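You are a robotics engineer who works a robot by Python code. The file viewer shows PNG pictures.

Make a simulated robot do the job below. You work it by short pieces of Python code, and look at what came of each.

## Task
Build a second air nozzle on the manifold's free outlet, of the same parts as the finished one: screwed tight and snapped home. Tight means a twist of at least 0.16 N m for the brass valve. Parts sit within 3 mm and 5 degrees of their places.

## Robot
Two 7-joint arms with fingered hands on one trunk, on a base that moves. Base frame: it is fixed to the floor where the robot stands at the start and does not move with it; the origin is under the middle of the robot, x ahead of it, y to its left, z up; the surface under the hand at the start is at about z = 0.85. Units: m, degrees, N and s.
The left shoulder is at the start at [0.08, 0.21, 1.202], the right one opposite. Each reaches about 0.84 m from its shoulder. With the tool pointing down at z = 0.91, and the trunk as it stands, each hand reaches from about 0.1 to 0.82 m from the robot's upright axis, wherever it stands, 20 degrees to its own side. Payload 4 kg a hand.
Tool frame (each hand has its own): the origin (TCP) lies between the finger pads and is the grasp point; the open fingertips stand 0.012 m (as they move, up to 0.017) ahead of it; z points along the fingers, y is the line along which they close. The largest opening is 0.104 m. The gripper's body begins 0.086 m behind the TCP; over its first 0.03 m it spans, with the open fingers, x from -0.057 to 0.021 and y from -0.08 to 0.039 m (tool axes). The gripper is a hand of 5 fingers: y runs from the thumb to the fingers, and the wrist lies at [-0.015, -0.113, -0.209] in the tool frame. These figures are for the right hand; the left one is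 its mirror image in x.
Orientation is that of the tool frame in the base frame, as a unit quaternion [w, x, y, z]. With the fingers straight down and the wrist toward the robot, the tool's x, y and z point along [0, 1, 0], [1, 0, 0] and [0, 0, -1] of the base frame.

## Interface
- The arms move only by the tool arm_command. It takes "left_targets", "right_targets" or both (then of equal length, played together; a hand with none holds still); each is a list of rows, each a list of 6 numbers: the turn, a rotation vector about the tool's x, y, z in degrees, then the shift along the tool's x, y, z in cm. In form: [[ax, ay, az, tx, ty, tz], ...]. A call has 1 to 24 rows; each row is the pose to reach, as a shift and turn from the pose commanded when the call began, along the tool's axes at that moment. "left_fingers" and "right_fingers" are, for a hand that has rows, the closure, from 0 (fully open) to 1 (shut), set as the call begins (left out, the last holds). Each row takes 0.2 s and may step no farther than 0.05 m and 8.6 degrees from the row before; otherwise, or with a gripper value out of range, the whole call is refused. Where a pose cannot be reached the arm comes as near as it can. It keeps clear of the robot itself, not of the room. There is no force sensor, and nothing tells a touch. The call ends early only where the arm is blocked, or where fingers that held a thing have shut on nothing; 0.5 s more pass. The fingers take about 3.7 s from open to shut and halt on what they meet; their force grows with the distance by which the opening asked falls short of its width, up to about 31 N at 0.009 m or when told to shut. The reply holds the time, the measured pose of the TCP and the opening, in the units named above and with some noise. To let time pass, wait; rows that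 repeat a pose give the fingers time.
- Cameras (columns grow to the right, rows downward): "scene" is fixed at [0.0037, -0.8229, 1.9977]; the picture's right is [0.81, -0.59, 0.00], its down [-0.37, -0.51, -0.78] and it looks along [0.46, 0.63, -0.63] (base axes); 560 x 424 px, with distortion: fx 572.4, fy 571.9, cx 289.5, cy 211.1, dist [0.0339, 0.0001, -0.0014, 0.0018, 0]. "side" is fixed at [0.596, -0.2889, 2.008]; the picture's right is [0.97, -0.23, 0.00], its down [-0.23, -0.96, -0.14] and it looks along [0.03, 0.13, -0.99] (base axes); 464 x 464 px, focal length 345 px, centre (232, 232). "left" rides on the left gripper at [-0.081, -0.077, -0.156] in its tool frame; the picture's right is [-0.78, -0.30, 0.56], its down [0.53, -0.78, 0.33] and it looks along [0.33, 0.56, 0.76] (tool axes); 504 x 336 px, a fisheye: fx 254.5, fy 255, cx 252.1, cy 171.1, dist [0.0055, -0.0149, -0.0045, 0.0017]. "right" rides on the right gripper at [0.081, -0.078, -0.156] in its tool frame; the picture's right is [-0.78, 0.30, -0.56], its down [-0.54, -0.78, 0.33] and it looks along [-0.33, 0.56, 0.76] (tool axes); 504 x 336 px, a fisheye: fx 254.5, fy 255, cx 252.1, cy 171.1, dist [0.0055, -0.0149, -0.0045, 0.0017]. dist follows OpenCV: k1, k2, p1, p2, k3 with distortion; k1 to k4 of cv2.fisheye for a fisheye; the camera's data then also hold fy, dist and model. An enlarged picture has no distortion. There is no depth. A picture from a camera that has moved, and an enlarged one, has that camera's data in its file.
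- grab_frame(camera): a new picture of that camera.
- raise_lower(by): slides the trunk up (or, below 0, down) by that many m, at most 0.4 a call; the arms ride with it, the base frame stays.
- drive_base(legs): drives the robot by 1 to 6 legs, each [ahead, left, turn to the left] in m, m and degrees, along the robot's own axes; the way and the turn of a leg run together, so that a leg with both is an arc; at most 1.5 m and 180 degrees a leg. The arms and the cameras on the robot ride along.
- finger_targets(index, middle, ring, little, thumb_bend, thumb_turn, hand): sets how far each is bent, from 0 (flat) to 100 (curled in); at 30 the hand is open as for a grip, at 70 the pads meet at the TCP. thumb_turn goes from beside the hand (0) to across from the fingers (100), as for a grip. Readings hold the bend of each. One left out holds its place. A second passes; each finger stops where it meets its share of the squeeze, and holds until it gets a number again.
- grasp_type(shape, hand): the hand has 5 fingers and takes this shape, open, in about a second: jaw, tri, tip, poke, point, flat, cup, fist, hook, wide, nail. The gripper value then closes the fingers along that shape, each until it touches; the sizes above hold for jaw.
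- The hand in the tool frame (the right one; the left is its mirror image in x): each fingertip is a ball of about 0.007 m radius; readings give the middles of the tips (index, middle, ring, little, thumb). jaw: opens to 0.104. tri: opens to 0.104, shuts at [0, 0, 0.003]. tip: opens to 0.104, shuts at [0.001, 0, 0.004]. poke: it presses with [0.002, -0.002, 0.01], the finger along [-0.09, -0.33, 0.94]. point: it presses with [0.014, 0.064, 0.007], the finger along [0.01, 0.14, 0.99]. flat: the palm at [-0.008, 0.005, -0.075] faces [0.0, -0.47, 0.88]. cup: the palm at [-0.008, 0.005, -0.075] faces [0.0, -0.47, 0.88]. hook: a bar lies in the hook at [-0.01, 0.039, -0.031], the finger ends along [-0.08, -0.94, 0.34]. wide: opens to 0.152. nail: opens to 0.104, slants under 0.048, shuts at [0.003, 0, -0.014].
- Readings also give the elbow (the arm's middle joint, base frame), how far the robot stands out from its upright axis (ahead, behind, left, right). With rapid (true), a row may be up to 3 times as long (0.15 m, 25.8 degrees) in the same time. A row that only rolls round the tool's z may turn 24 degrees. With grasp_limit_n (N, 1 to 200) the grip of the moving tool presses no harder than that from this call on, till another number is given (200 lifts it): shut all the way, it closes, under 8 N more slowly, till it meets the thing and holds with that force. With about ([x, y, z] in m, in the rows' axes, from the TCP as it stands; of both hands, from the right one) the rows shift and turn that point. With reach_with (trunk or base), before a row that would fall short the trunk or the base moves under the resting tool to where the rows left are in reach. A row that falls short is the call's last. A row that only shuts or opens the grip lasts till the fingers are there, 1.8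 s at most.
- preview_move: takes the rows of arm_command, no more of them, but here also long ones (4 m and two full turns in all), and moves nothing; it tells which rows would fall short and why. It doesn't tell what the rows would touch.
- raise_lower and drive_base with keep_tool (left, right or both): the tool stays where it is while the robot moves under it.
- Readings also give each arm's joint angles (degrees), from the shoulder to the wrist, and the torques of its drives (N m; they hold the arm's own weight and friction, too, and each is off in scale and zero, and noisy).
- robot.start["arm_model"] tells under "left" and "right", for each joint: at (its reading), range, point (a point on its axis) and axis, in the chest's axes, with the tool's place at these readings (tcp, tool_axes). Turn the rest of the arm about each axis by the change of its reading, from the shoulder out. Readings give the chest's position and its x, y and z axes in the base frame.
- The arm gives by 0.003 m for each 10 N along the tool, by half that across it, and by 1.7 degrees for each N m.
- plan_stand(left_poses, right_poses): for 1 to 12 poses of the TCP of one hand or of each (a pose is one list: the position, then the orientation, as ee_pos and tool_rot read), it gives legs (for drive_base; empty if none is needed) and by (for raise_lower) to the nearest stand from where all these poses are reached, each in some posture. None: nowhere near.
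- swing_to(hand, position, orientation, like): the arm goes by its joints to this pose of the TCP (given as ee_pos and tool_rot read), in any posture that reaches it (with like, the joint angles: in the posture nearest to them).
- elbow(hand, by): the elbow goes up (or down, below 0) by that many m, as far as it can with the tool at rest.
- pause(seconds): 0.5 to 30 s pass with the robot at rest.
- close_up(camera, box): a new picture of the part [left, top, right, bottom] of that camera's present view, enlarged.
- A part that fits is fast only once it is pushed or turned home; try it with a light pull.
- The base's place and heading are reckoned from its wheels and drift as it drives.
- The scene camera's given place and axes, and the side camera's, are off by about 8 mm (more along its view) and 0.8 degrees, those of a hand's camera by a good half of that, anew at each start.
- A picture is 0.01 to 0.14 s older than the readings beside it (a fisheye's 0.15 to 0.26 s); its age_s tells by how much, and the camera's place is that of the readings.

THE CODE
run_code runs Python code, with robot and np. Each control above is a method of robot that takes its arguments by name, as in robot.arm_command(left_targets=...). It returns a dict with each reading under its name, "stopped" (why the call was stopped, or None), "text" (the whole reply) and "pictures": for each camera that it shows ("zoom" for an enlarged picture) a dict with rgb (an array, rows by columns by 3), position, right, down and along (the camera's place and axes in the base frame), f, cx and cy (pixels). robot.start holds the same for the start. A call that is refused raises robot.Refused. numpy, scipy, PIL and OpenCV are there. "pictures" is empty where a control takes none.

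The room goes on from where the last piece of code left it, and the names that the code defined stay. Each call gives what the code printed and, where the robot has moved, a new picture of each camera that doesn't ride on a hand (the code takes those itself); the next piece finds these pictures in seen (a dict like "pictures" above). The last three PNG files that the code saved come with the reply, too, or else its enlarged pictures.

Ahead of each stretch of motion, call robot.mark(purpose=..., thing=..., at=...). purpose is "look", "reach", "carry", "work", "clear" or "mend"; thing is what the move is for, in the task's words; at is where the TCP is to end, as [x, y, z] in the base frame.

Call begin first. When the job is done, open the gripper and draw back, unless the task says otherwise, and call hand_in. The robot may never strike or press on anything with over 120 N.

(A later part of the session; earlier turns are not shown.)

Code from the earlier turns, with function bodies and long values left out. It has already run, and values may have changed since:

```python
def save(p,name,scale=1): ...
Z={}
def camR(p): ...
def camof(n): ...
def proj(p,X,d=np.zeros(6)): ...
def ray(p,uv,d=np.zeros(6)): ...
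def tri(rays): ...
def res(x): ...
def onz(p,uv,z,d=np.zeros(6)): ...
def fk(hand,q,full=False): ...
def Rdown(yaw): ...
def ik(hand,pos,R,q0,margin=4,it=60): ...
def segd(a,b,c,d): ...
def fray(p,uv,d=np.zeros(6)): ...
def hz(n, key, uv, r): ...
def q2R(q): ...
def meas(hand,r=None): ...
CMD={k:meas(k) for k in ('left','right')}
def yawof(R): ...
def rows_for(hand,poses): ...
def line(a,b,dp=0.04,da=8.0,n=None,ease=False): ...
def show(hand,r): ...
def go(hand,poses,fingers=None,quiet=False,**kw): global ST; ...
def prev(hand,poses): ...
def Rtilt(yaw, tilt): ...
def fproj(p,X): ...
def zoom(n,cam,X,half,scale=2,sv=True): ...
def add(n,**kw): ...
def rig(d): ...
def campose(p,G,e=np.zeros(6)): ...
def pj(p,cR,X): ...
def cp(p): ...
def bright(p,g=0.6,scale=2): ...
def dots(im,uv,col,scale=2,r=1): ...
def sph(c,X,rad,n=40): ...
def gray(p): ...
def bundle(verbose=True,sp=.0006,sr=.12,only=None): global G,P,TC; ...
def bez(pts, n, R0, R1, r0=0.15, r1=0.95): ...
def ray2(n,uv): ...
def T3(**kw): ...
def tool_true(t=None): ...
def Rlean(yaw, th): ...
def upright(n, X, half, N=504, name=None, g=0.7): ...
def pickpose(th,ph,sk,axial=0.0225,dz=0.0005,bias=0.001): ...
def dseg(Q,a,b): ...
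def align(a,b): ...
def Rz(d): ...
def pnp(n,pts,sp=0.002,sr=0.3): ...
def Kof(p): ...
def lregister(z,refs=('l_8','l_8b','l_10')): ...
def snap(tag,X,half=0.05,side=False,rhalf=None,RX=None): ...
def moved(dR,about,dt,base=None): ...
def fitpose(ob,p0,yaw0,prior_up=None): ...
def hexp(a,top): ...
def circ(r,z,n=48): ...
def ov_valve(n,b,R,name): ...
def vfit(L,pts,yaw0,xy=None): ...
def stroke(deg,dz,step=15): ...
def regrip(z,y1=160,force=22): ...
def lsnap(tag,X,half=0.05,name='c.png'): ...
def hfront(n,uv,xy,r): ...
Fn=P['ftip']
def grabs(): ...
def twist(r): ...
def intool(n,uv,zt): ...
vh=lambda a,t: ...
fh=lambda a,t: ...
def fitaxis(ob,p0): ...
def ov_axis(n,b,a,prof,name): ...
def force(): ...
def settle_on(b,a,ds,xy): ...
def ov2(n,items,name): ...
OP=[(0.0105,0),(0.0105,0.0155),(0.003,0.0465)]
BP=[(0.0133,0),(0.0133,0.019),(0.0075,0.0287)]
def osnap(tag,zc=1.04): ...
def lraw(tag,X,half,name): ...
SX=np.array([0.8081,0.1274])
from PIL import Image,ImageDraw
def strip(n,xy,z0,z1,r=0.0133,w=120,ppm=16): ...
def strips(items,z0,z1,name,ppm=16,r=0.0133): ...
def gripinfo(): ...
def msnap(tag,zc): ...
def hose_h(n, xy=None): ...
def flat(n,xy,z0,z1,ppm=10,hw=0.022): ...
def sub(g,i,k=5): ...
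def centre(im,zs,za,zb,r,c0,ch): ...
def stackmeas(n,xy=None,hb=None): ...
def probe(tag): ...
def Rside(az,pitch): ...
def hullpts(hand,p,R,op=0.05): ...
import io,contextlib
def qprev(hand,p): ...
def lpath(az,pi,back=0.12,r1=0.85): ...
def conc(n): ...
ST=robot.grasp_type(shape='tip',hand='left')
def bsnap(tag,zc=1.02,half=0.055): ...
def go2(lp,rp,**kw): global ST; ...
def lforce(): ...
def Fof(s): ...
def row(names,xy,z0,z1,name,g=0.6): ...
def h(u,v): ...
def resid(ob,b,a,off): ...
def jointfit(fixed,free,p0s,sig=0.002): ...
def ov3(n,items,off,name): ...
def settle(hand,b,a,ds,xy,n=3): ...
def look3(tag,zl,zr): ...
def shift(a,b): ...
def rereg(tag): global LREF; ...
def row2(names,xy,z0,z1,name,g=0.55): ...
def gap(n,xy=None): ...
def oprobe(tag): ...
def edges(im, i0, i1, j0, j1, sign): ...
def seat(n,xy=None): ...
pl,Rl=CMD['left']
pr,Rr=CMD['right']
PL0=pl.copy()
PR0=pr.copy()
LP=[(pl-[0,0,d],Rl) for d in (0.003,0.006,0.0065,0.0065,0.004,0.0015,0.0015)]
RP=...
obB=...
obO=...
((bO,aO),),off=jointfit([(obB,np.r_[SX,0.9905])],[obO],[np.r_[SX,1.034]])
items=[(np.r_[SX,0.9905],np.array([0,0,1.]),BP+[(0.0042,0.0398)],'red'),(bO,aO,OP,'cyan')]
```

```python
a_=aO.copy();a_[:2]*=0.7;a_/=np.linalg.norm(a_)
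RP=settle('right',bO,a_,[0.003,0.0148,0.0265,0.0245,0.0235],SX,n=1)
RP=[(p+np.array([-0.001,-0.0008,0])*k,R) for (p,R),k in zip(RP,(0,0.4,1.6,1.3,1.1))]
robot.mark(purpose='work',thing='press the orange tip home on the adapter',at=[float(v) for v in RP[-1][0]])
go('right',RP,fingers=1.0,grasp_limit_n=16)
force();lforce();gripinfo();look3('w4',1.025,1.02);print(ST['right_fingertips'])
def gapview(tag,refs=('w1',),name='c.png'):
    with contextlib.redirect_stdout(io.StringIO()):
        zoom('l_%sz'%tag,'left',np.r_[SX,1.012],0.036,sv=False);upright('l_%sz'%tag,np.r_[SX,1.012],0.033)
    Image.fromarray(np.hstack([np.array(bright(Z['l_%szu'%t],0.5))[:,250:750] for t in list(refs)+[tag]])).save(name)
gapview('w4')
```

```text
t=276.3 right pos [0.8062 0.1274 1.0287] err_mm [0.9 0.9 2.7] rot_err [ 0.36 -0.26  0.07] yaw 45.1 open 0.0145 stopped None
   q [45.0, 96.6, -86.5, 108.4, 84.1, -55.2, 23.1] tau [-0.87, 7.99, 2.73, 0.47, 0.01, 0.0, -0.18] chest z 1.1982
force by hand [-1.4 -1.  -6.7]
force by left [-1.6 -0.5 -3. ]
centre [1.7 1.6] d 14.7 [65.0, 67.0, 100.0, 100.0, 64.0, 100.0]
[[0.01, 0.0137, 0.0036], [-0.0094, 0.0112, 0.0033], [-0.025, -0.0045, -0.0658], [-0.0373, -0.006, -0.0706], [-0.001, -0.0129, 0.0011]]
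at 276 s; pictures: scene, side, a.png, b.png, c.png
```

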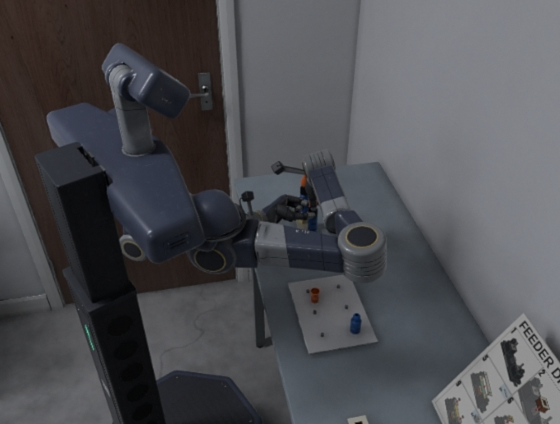

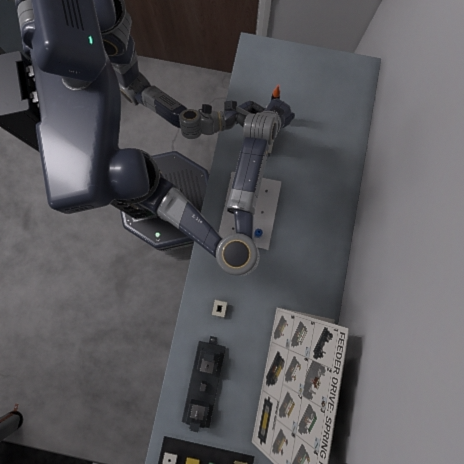

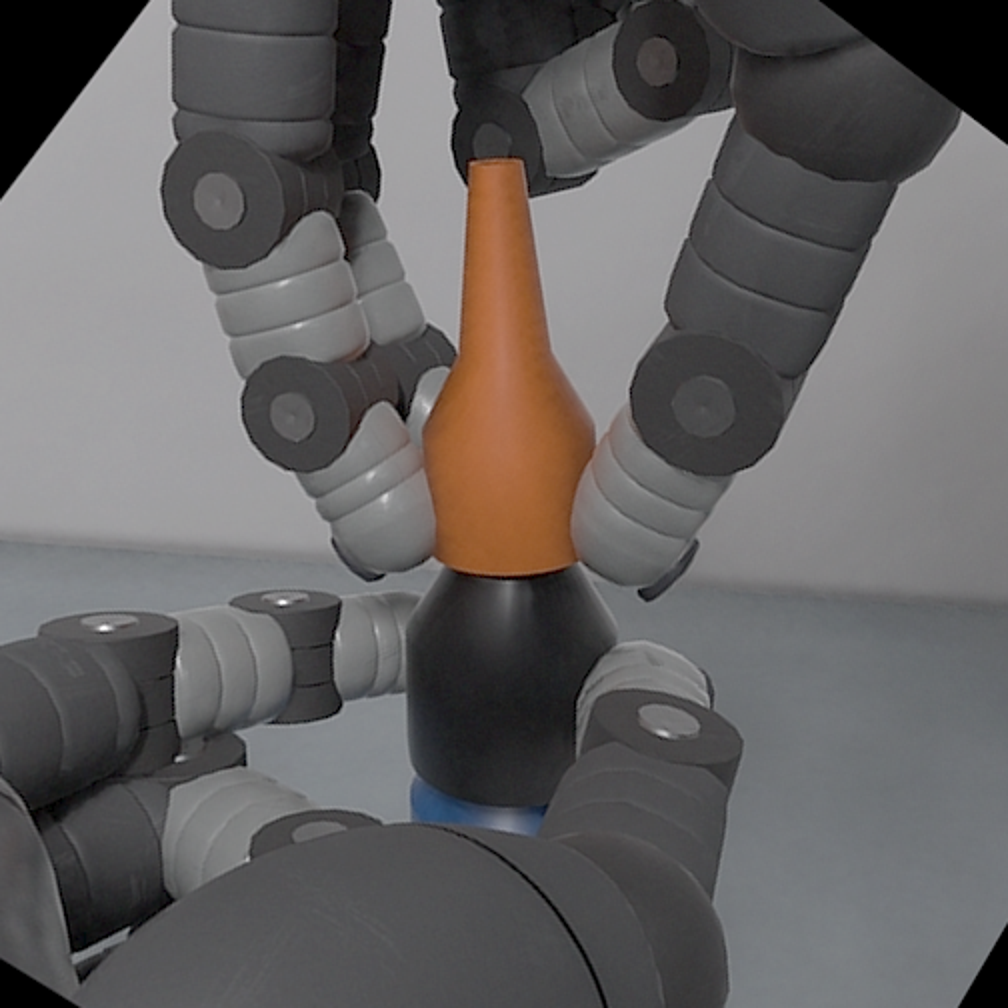

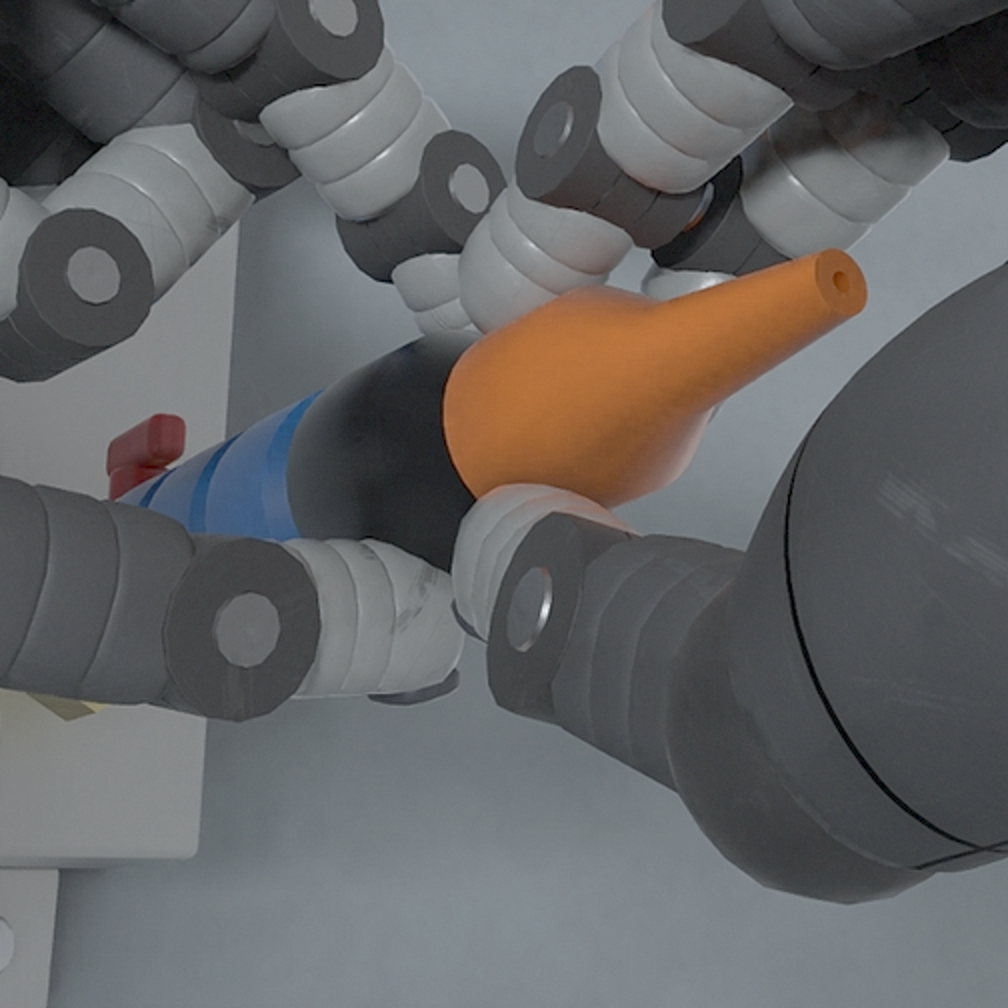

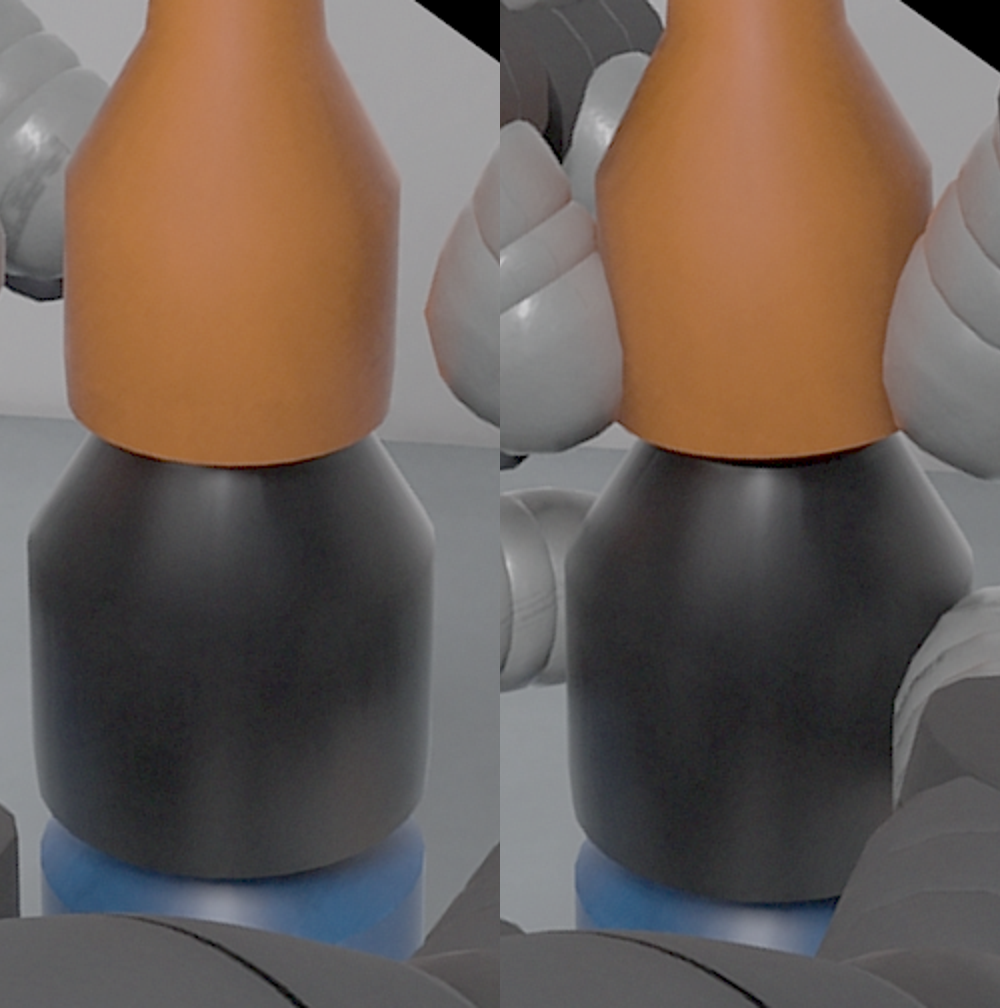

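```python
obB=[('l_w4u','sil',0.0133,[(405.5,655),(407,700),(408.5,745)]),('l_w4u','c',(0.0133,0.0),[(428,784),(480,804),(530,806)]),
     ('l_w4zu','c',(0.0133,0.0),[(350,858),(430,892),(520,902),(575,899)]),('l_w4zu','sil',0.0133,[(316,590),(319,700),(323,800),(722,570)]),
     ('r_w4','c',(0.0133,0.019),[(455,330)]),('r_w4','c',(0.0133,0.0),[(287,482),(301,422),(296,530)]),('r_w4','sil',0.0133,[(380,358)])]
obO=[('l_w4u','pt',0.0465,[(497,161)]),('l_w4zu','c',(0.0105,0.0),[(380,433),(440,452),(510,458),(590,451),(635,437)]),('l_w4zu','sil',0.0105,[(345,195),(681,180)]),
     ('r_w4','pt',0.0465,[(841,283)]),('r_w4','c',(0.0105,0.0),[(443,415),(456,364),(462,477)]),('r_w4','c',(0.0105,0.0155),[(600,286),(694,455)])]
((bO,aO),),off=jointfit([(obB,np.r_[SX,0.9905])],[obO],[np.r_[SX,1.021]])
obB=[('l_w1u','sil',0.0133,[(386.5,640),(388,690),(390,740),(596,640),(593,740)]),('l_w1u','c',(0.0133,0.0),[(420,779),(490,794),(560,781)]),
     ('l_w1zu','c',(0.0133,0.0),[(340,850),(480,879),(620,850)]),('l_w1zu','sil',0.0133,[(278,560),(286,780),(684,560),(679,780)]),
     ('r_w1','c',(0.0133,0.019),[(455,319)]),('r_w1','c',(0.0133,0.0),[(292,467),(305,408),(310,535),(360,579)])]
obO=[('l_w1u','pt',0.0465,[(498,168)]),('l_w1zu','c',(0.0105,0.0),[(350,438),(410,459),(480,466),(560,456),(615,433)]),('l_w1zu','sil',0.0105,[(315,200),(316,380),(651,200),(644,380)]),
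     ('r_w1','pt',0.0465,[(821,325)]),('r_w1','c',(0.0105,0.0),[(441,410),(454,358),(460,473)]),('r_w1','c',(0.0105,0.0155),[(595,288),(688,455)])]
_=jointfit([(obB,np.r_[SX,0.9905])],[obO],[np.r_[SX,1.021]])
```

```text
base [0.808  0.1271 1.0204] off [-0.1  -0.28] tilt [3.7  1.63]
{'l_w4u': array([0.4, 0.8, 0.5]), 'l_w4zu': array([1. , 0.7, 0.3]), 'r_w4': array([ 0. , -2. ,  1.1])} rms 0.49
base [0.8085 0.1275 1.0187] off [0.45 0.11] tilt [-0.66 -1.07]
{'l_w1u': array([-0.8, -1.4, -0.7]), 'l_w1zu': array([ 0.3, -1.6, -1.5]), 'r_w1': array([-0.2, -2.1,  0.9])} rms 0.57
at 276 s; pictures: none, as the robot has not moved
```

```python
pl,Rl=CMD['left'];pr,Rr=CMD['right'];print(pl,pr)
LP=[(PL0+[0,0,u],Rl) for u in (-0.0005,0.001,0.001,0.001,0.001,0.001)]
RP=[(np.r_[PR0[:2]+np.array([0.0008,0.0004])*k,zz],Rr) for k,zz in ((-0.3,1.030),(0.5,1.036),(1,1.0415),(1,1.0445),(1,1.0457),(1,1.0457))]
robot.mark(purpose='mend',thing='orange tip and hose: lift them off their seats to press again',at=[float(v) for v in RP[-1][0]])
go2(LP,RP)
force();lforce();gripinfo();look3('w5',1.032,1.025);print(ST['right_fingertips'],ST['left_fingertips'])
```

```text
[0.8072 0.1309 1.001 ] [0.8053 0.1265 1.026 ]
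t=277.7 left pos [0.8067 0.1318 1.0041] err_mm [-0.5  0.9  0.6] rot_err [-0.21 -0.19 -0.08] yaw 47.9 open 0.0198 stopped None
   q [-20.6, -0.3, -33.7, 108.2, 109.7, 53.5, -29.8] tau [-1.21, 2.34, 0.54, 5.12, -0.31, 0.01, -0.33] chest z 1.1985
t=277.7 right pos [0.8071 0.1276 1.0447] err_mm [ 0.1 -0.5 -1. ] rot_err [ 0.19 -0.07  0.18] yaw 45.2 open 0.0138 stopped None
   q [44.6, 98.1, -83.9, 107.5, 86.8, -57.5, 22.4] tau [-0.93, 9.02, 5.33, -0.7, -0.3, 0.9, -0.12] chest z 1.1985
force by hand [ 0.1 -0.4 -0.7]
force by left [ 0.5 -0.7 -3.7]
centre [2.4 0.6] d 15.2 [65.0, 67.0, 100.0, 100.0, 64.0, 100.0]
[[0.01, 0.0137, 0.0036], [-0.0088, 0.0108, 0.0042], [-0.025, -0.0045, -0.0658], [-0.0373, -0.006, -0.0706], [-0.0009, -0.0142, 0.0016]] [[0.0007, 0.0155, 0.0042], [0.0072, -0.0017, -0.0587], [0.0246, -0.0035, -0.0659], [0.0365, -0.0051, -0.07], [-0.0009, -0.0202, 0.0033]]
at 278 s; pictures: scene, side, a.png, b.png, c.png
```

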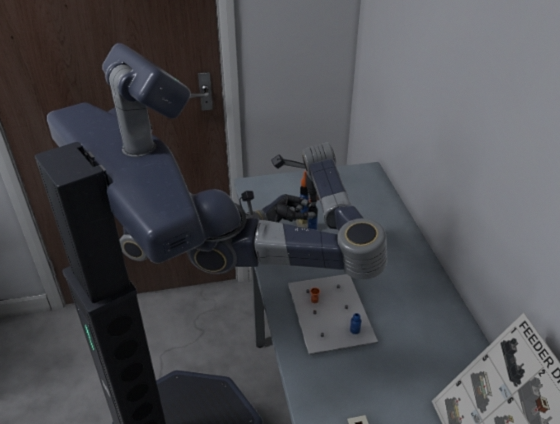

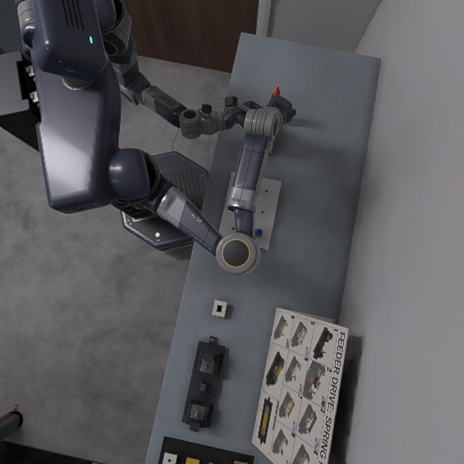

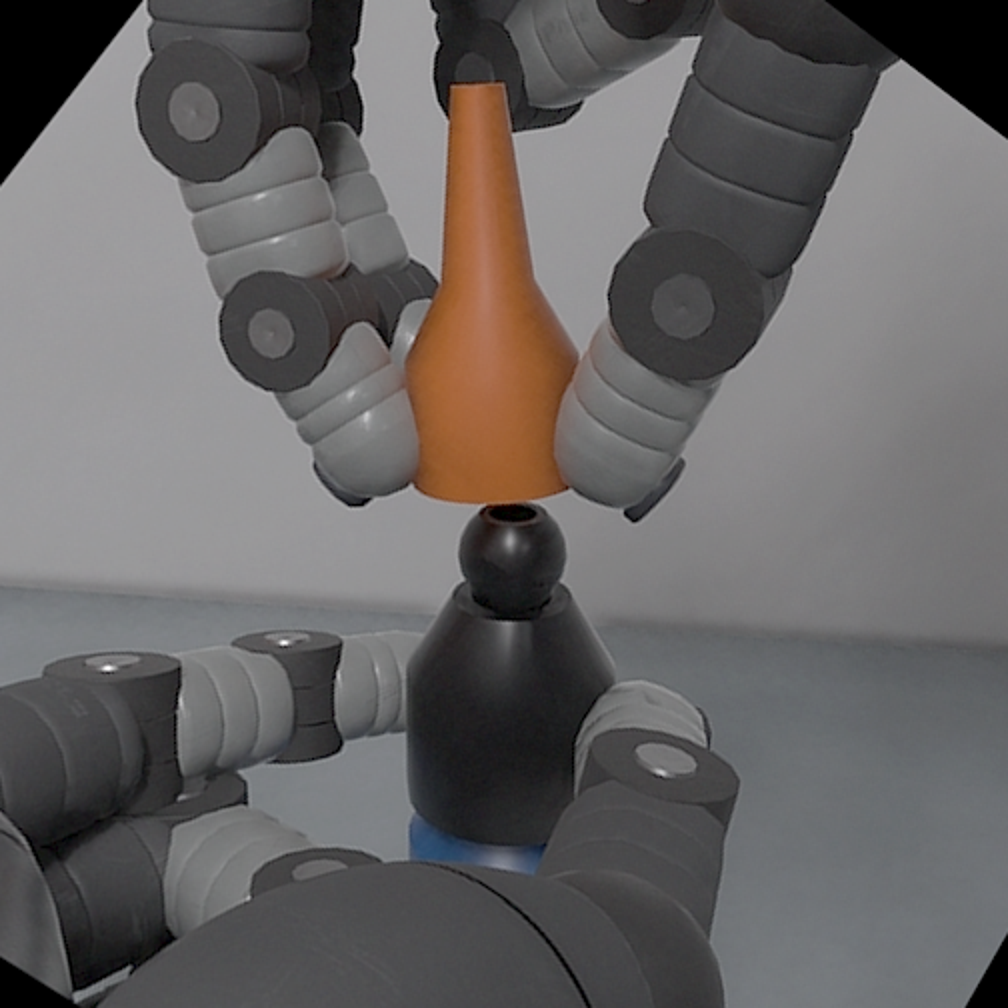

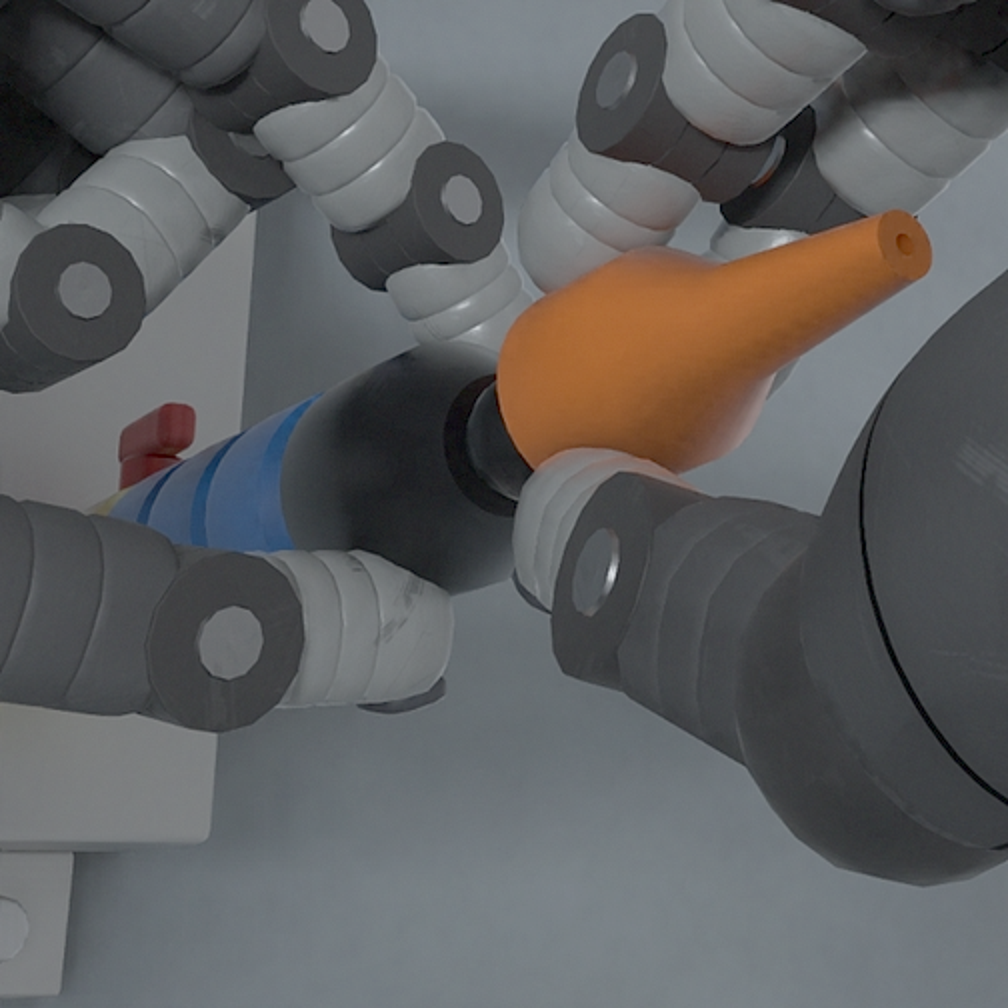

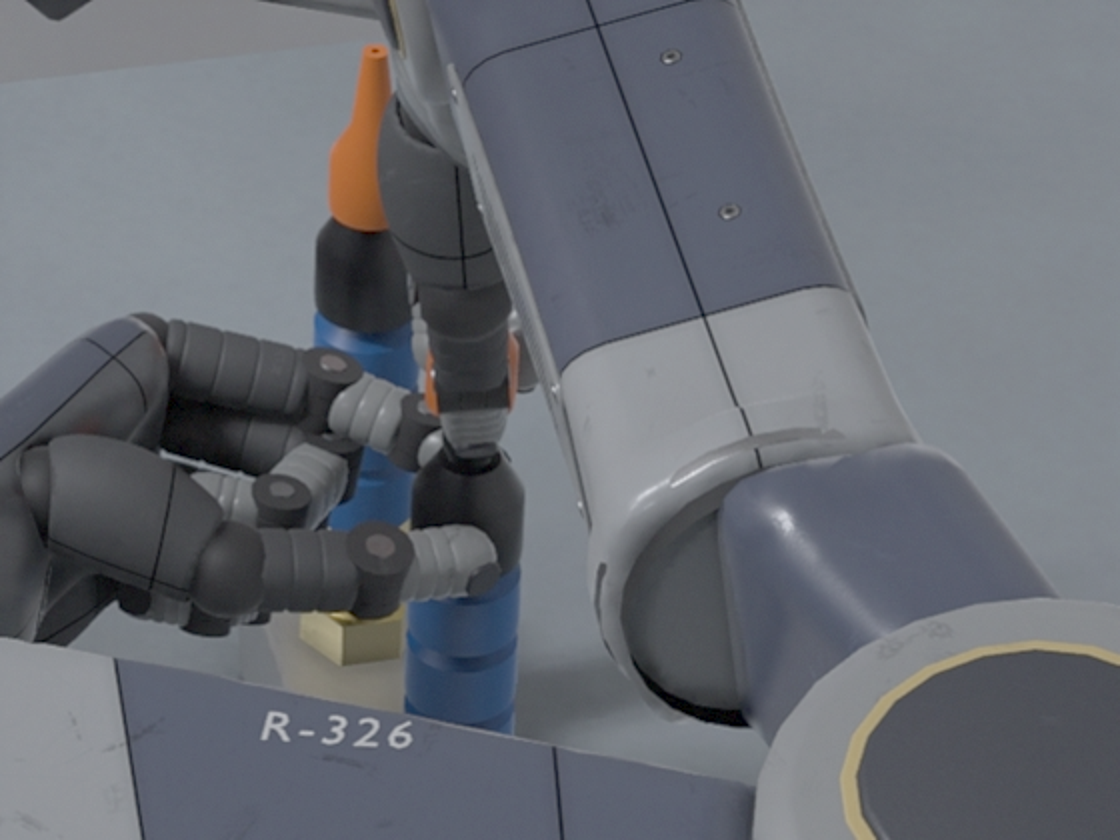

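```python
def sc_h(n,ref='sc_w2'):
    # height change of hose and adapter against the reference picture (hose on the valve's shoulder), mm
    out=[]
    for nm,xy,z0,z1,j0,j1 in (('hose',SX,0.948,0.976,70,370),('fin',Fn,0.972,1.0,60,300)):
        a=flat(ref,xy,z0,z1)[0][:,j0:j1];b=flat(n,xy,z0,z1)[0][:,j0:j1];s,q=shift(a,b);out.append((nm,s.round(2)*[1,-1],round(float(q),2)))
    print(n,out)
for n in ('sc_w1','sc_w3','sc_w4','sc_w5'): sc_h(n)
row2(['sc_w2','sc_w3','sc_w4','sc_w5'],SX,0.94,1.03,'c.png')
obB=[('l_w5u','pt',0.0398,[(513,514)]),('l_w5u','sil',0.0133,[(406.5,692),(407.5,740),(408.5,785)]),('l_w5u','sph',(0.0066,0.0347),[(458.5,554),(566.5,555)]),
     ('l_w5u','c',(0.0075,0.0287),[(453,595),(572,597),(511,620)]),('l_w5u','c',(0.0133,0.0),[(430,824),(480,843),(530,846)]),
     ('r_w5','c',(0.0075,0.0287),[(443,443),(465,387),(510,515),(464,493)]),('r_w5','c',(0.0133,0.019),[(447,341),(470,588)]),
     ('r_w5','c',(0.0133,0.0),[(280,490),(294,430),(289,540)]),('r_w5','sil',0.0133,[(365,371)]),
     ('sc_w5','sil',0.0133,[(413,510),(524,510),(522,555)])]
obO=[('l_w5u','pt',0.0465,[(477.5,83)]),('l_w5u','c',(0.0105,0.0),[(425,493),(490,503),(550,496)]),('l_w5u','sil',0.0105,[(404,372),(579,362)]),
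     ('r_w5','pt',0.0465,[(904,245)]),('r_w5','c',(0.0105,0.0),[(496,385),(509,332),(516,445),(545,298)]),('r_w5','c',(0.0105,0.0155),[(660,248),(756,420)]),
     ('sc_w5','sil',0.0105,[(426,390),(516,385),(520,350)])]
((bO,aO),),off=jointfit([(obB,np.r_[SX,0.9912])],[obO],[np.r_[SX,1.034]])
```

```text
sc_w1 [('hose', array([1.55, 0.2 ]), 0.72), ('fin', array([-0.18,  2.12]), 0.79)]
sc_w3 [('hose', array([-0.02, -0.03]), 0.99), ('fin', array([ 0.03, -0.07]), 0.99)]
sc_w4 [('hose', array([-0.09, -0.07]), 0.99), ('fin', array([ 0.  , -0.08]), 0.99)]
sc_w5 [('hose', array([-0.06,  1.  ]), 0.98), ('fin', array([-0.  , -0.01]), 1.0)]
base [0.8088 0.129  1.0356] off [0.73 1.56] tilt [3.58 1.97]
{'l_w5u': array([-0.4,  1.2,  0.4]), 'r_w5': array([ 0.8, -0.7,  0.9]), 'sc_w5': array([ 0.2, -1.2, -0.3])} rms 0.73
at 278 s; pictures: c.png
```

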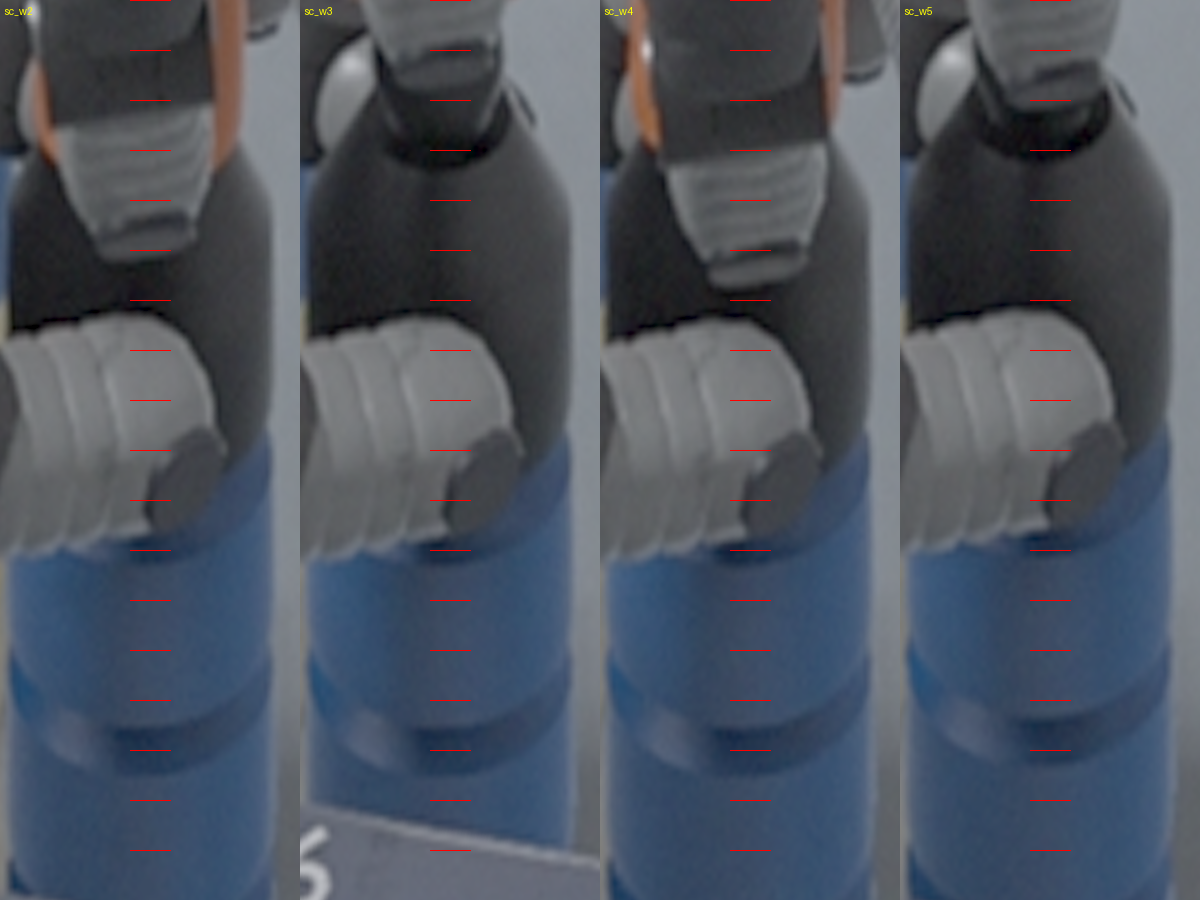

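```python
a_=aO.copy();a_[:2]*=0.85;a_/=np.linalg.norm(a_)
RP=settle('right',bO,a_,[0.001,0.0035,0.007,0.010,0.013,0.0155,0.0165,0.0165],SX,n=2)
RP=[(p+np.array([-0.001,-0.0006,0])*k,R) for (p,R),k in zip(RP,(0,0,0,0.3,0.8,1,1,1))]
robot.mark(purpose='carry',thing='orange tip onto the adapter',at=[float(v) for v in RP[-1][0]])
go('right',RP,fingers=1.0,grasp_limit_n=15)
force();lforce();gripinfo();look3('w6',1.028,1.02);sc_h('sc_w6')
```

```text
t=279.4 right pos [0.8077 0.1262 1.0331] err_mm [3.  0.6 4. ] rot_err [ 0.29 -0.5   0.15] yaw 45.2 open 0.015 stopped None
   q [47.2, 95.2, -85.9, 111.3, 80.0, -53.2, 24.6] tau [-0.34, 7.51, 2.06, 1.17, 0.24, -0.4, -0.18] chest z 1.1985
force by hand [-3.  -2.1 -7.5]
force by left [-0.6 -0.4 -2. ]
centre [2.4 0.5] d 15.1 [66.0, 67.0, 100.0, 100.0, 64.0, 100.0]
sc_w6 [('hose', array([0.04, 0.72]), 0.98), ('fin', array([-0.08,  0.02]), 0.98)]
at 279 s; pictures: scene, side, a.png, b.png, c.png
```

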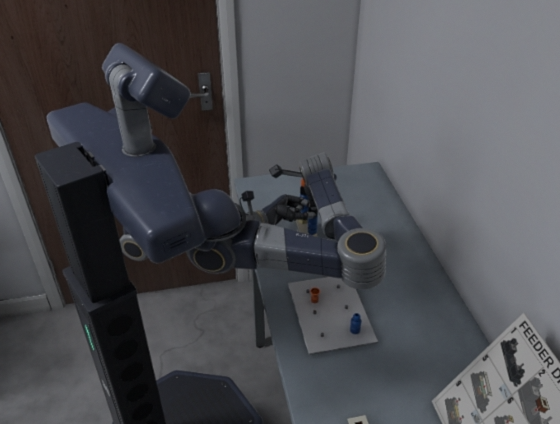

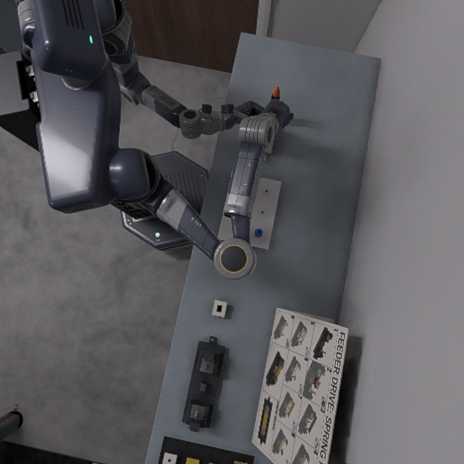

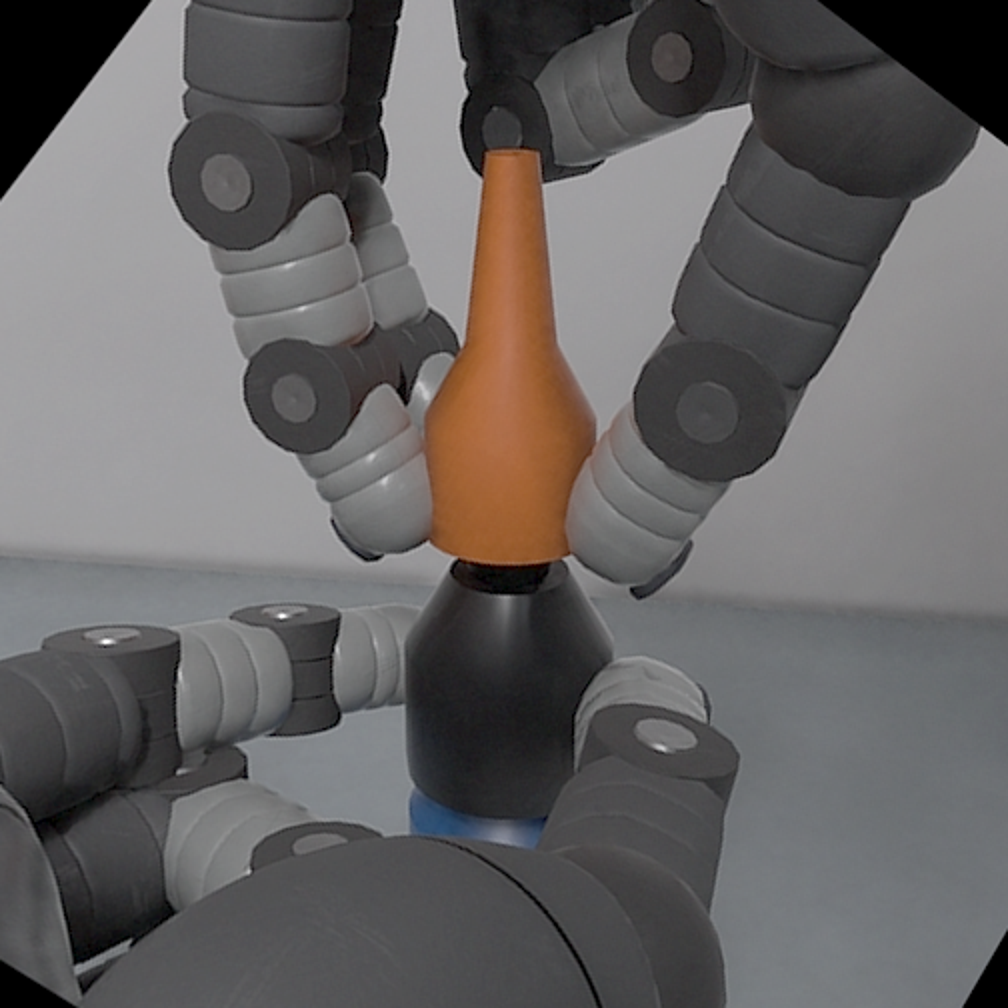

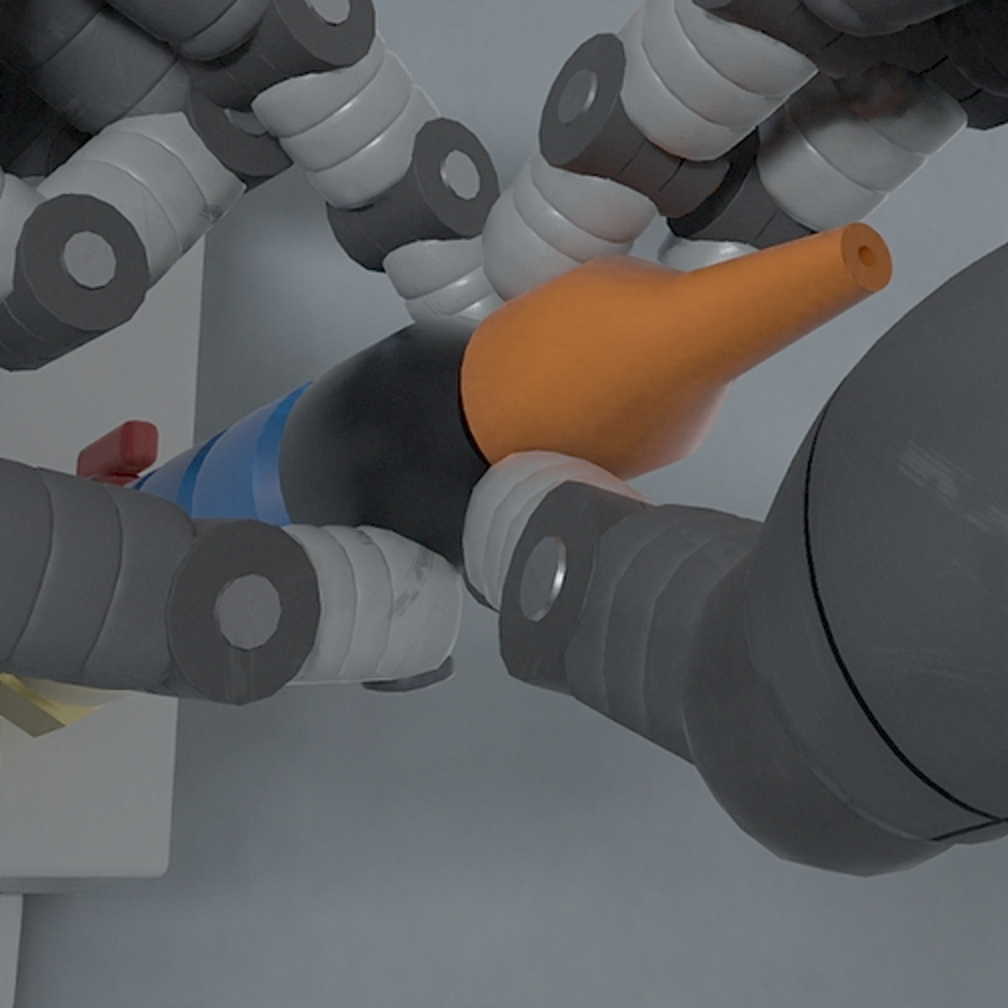

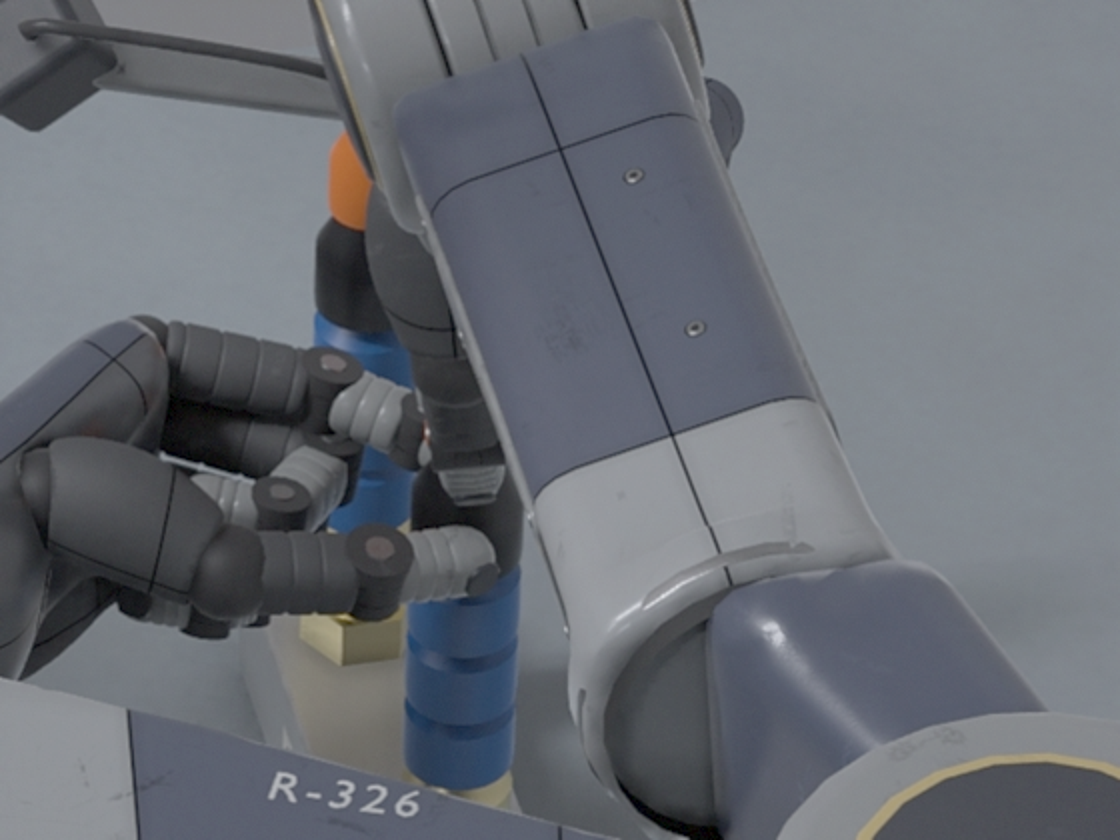

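```python
pr,Rr=CMD['right']
go('right',[(pr+[0.0012,0.0008,-0.001],Rr),(pr+[0.0013,0.0009,-0.002],Rr),(pr+[0.0013,0.0009,-0.002],Rr)])
force();lforce();gripinfo();look3('w7',1.028,1.02);sc_h('sc_w7')
```

```text
t=280.2 right pos [0.8049 0.1261 1.0316] err_mm [-1.1 -0.4  4.5] rot_err [ 0.29 -0.5   0.15] yaw 45.2 open 0.0154 stopped None
   q [46.9, 95.0, -86.1, 111.1, 79.8, -53.1, 24.5] tau [-1.2, 8.0, 2.08, 0.39, 0.21, -0.37, -0.23] chest z 1.1985
force by hand [-1.8 -1.2 -8.6]
force by left [-1.  -1.2 -1.6]
centre [1.8 0.4] d 14.8 [66.0, 68.0, 100.0, 100.0, 63.0, 100.0]
sc_w7 [('hose', array([0.04, 0.73]), 0.98), ('fin', array([-0.09, -0.  ]), 0.98)]
at 280 s; pictures: scene, side, a.png, b.png, c.png
```

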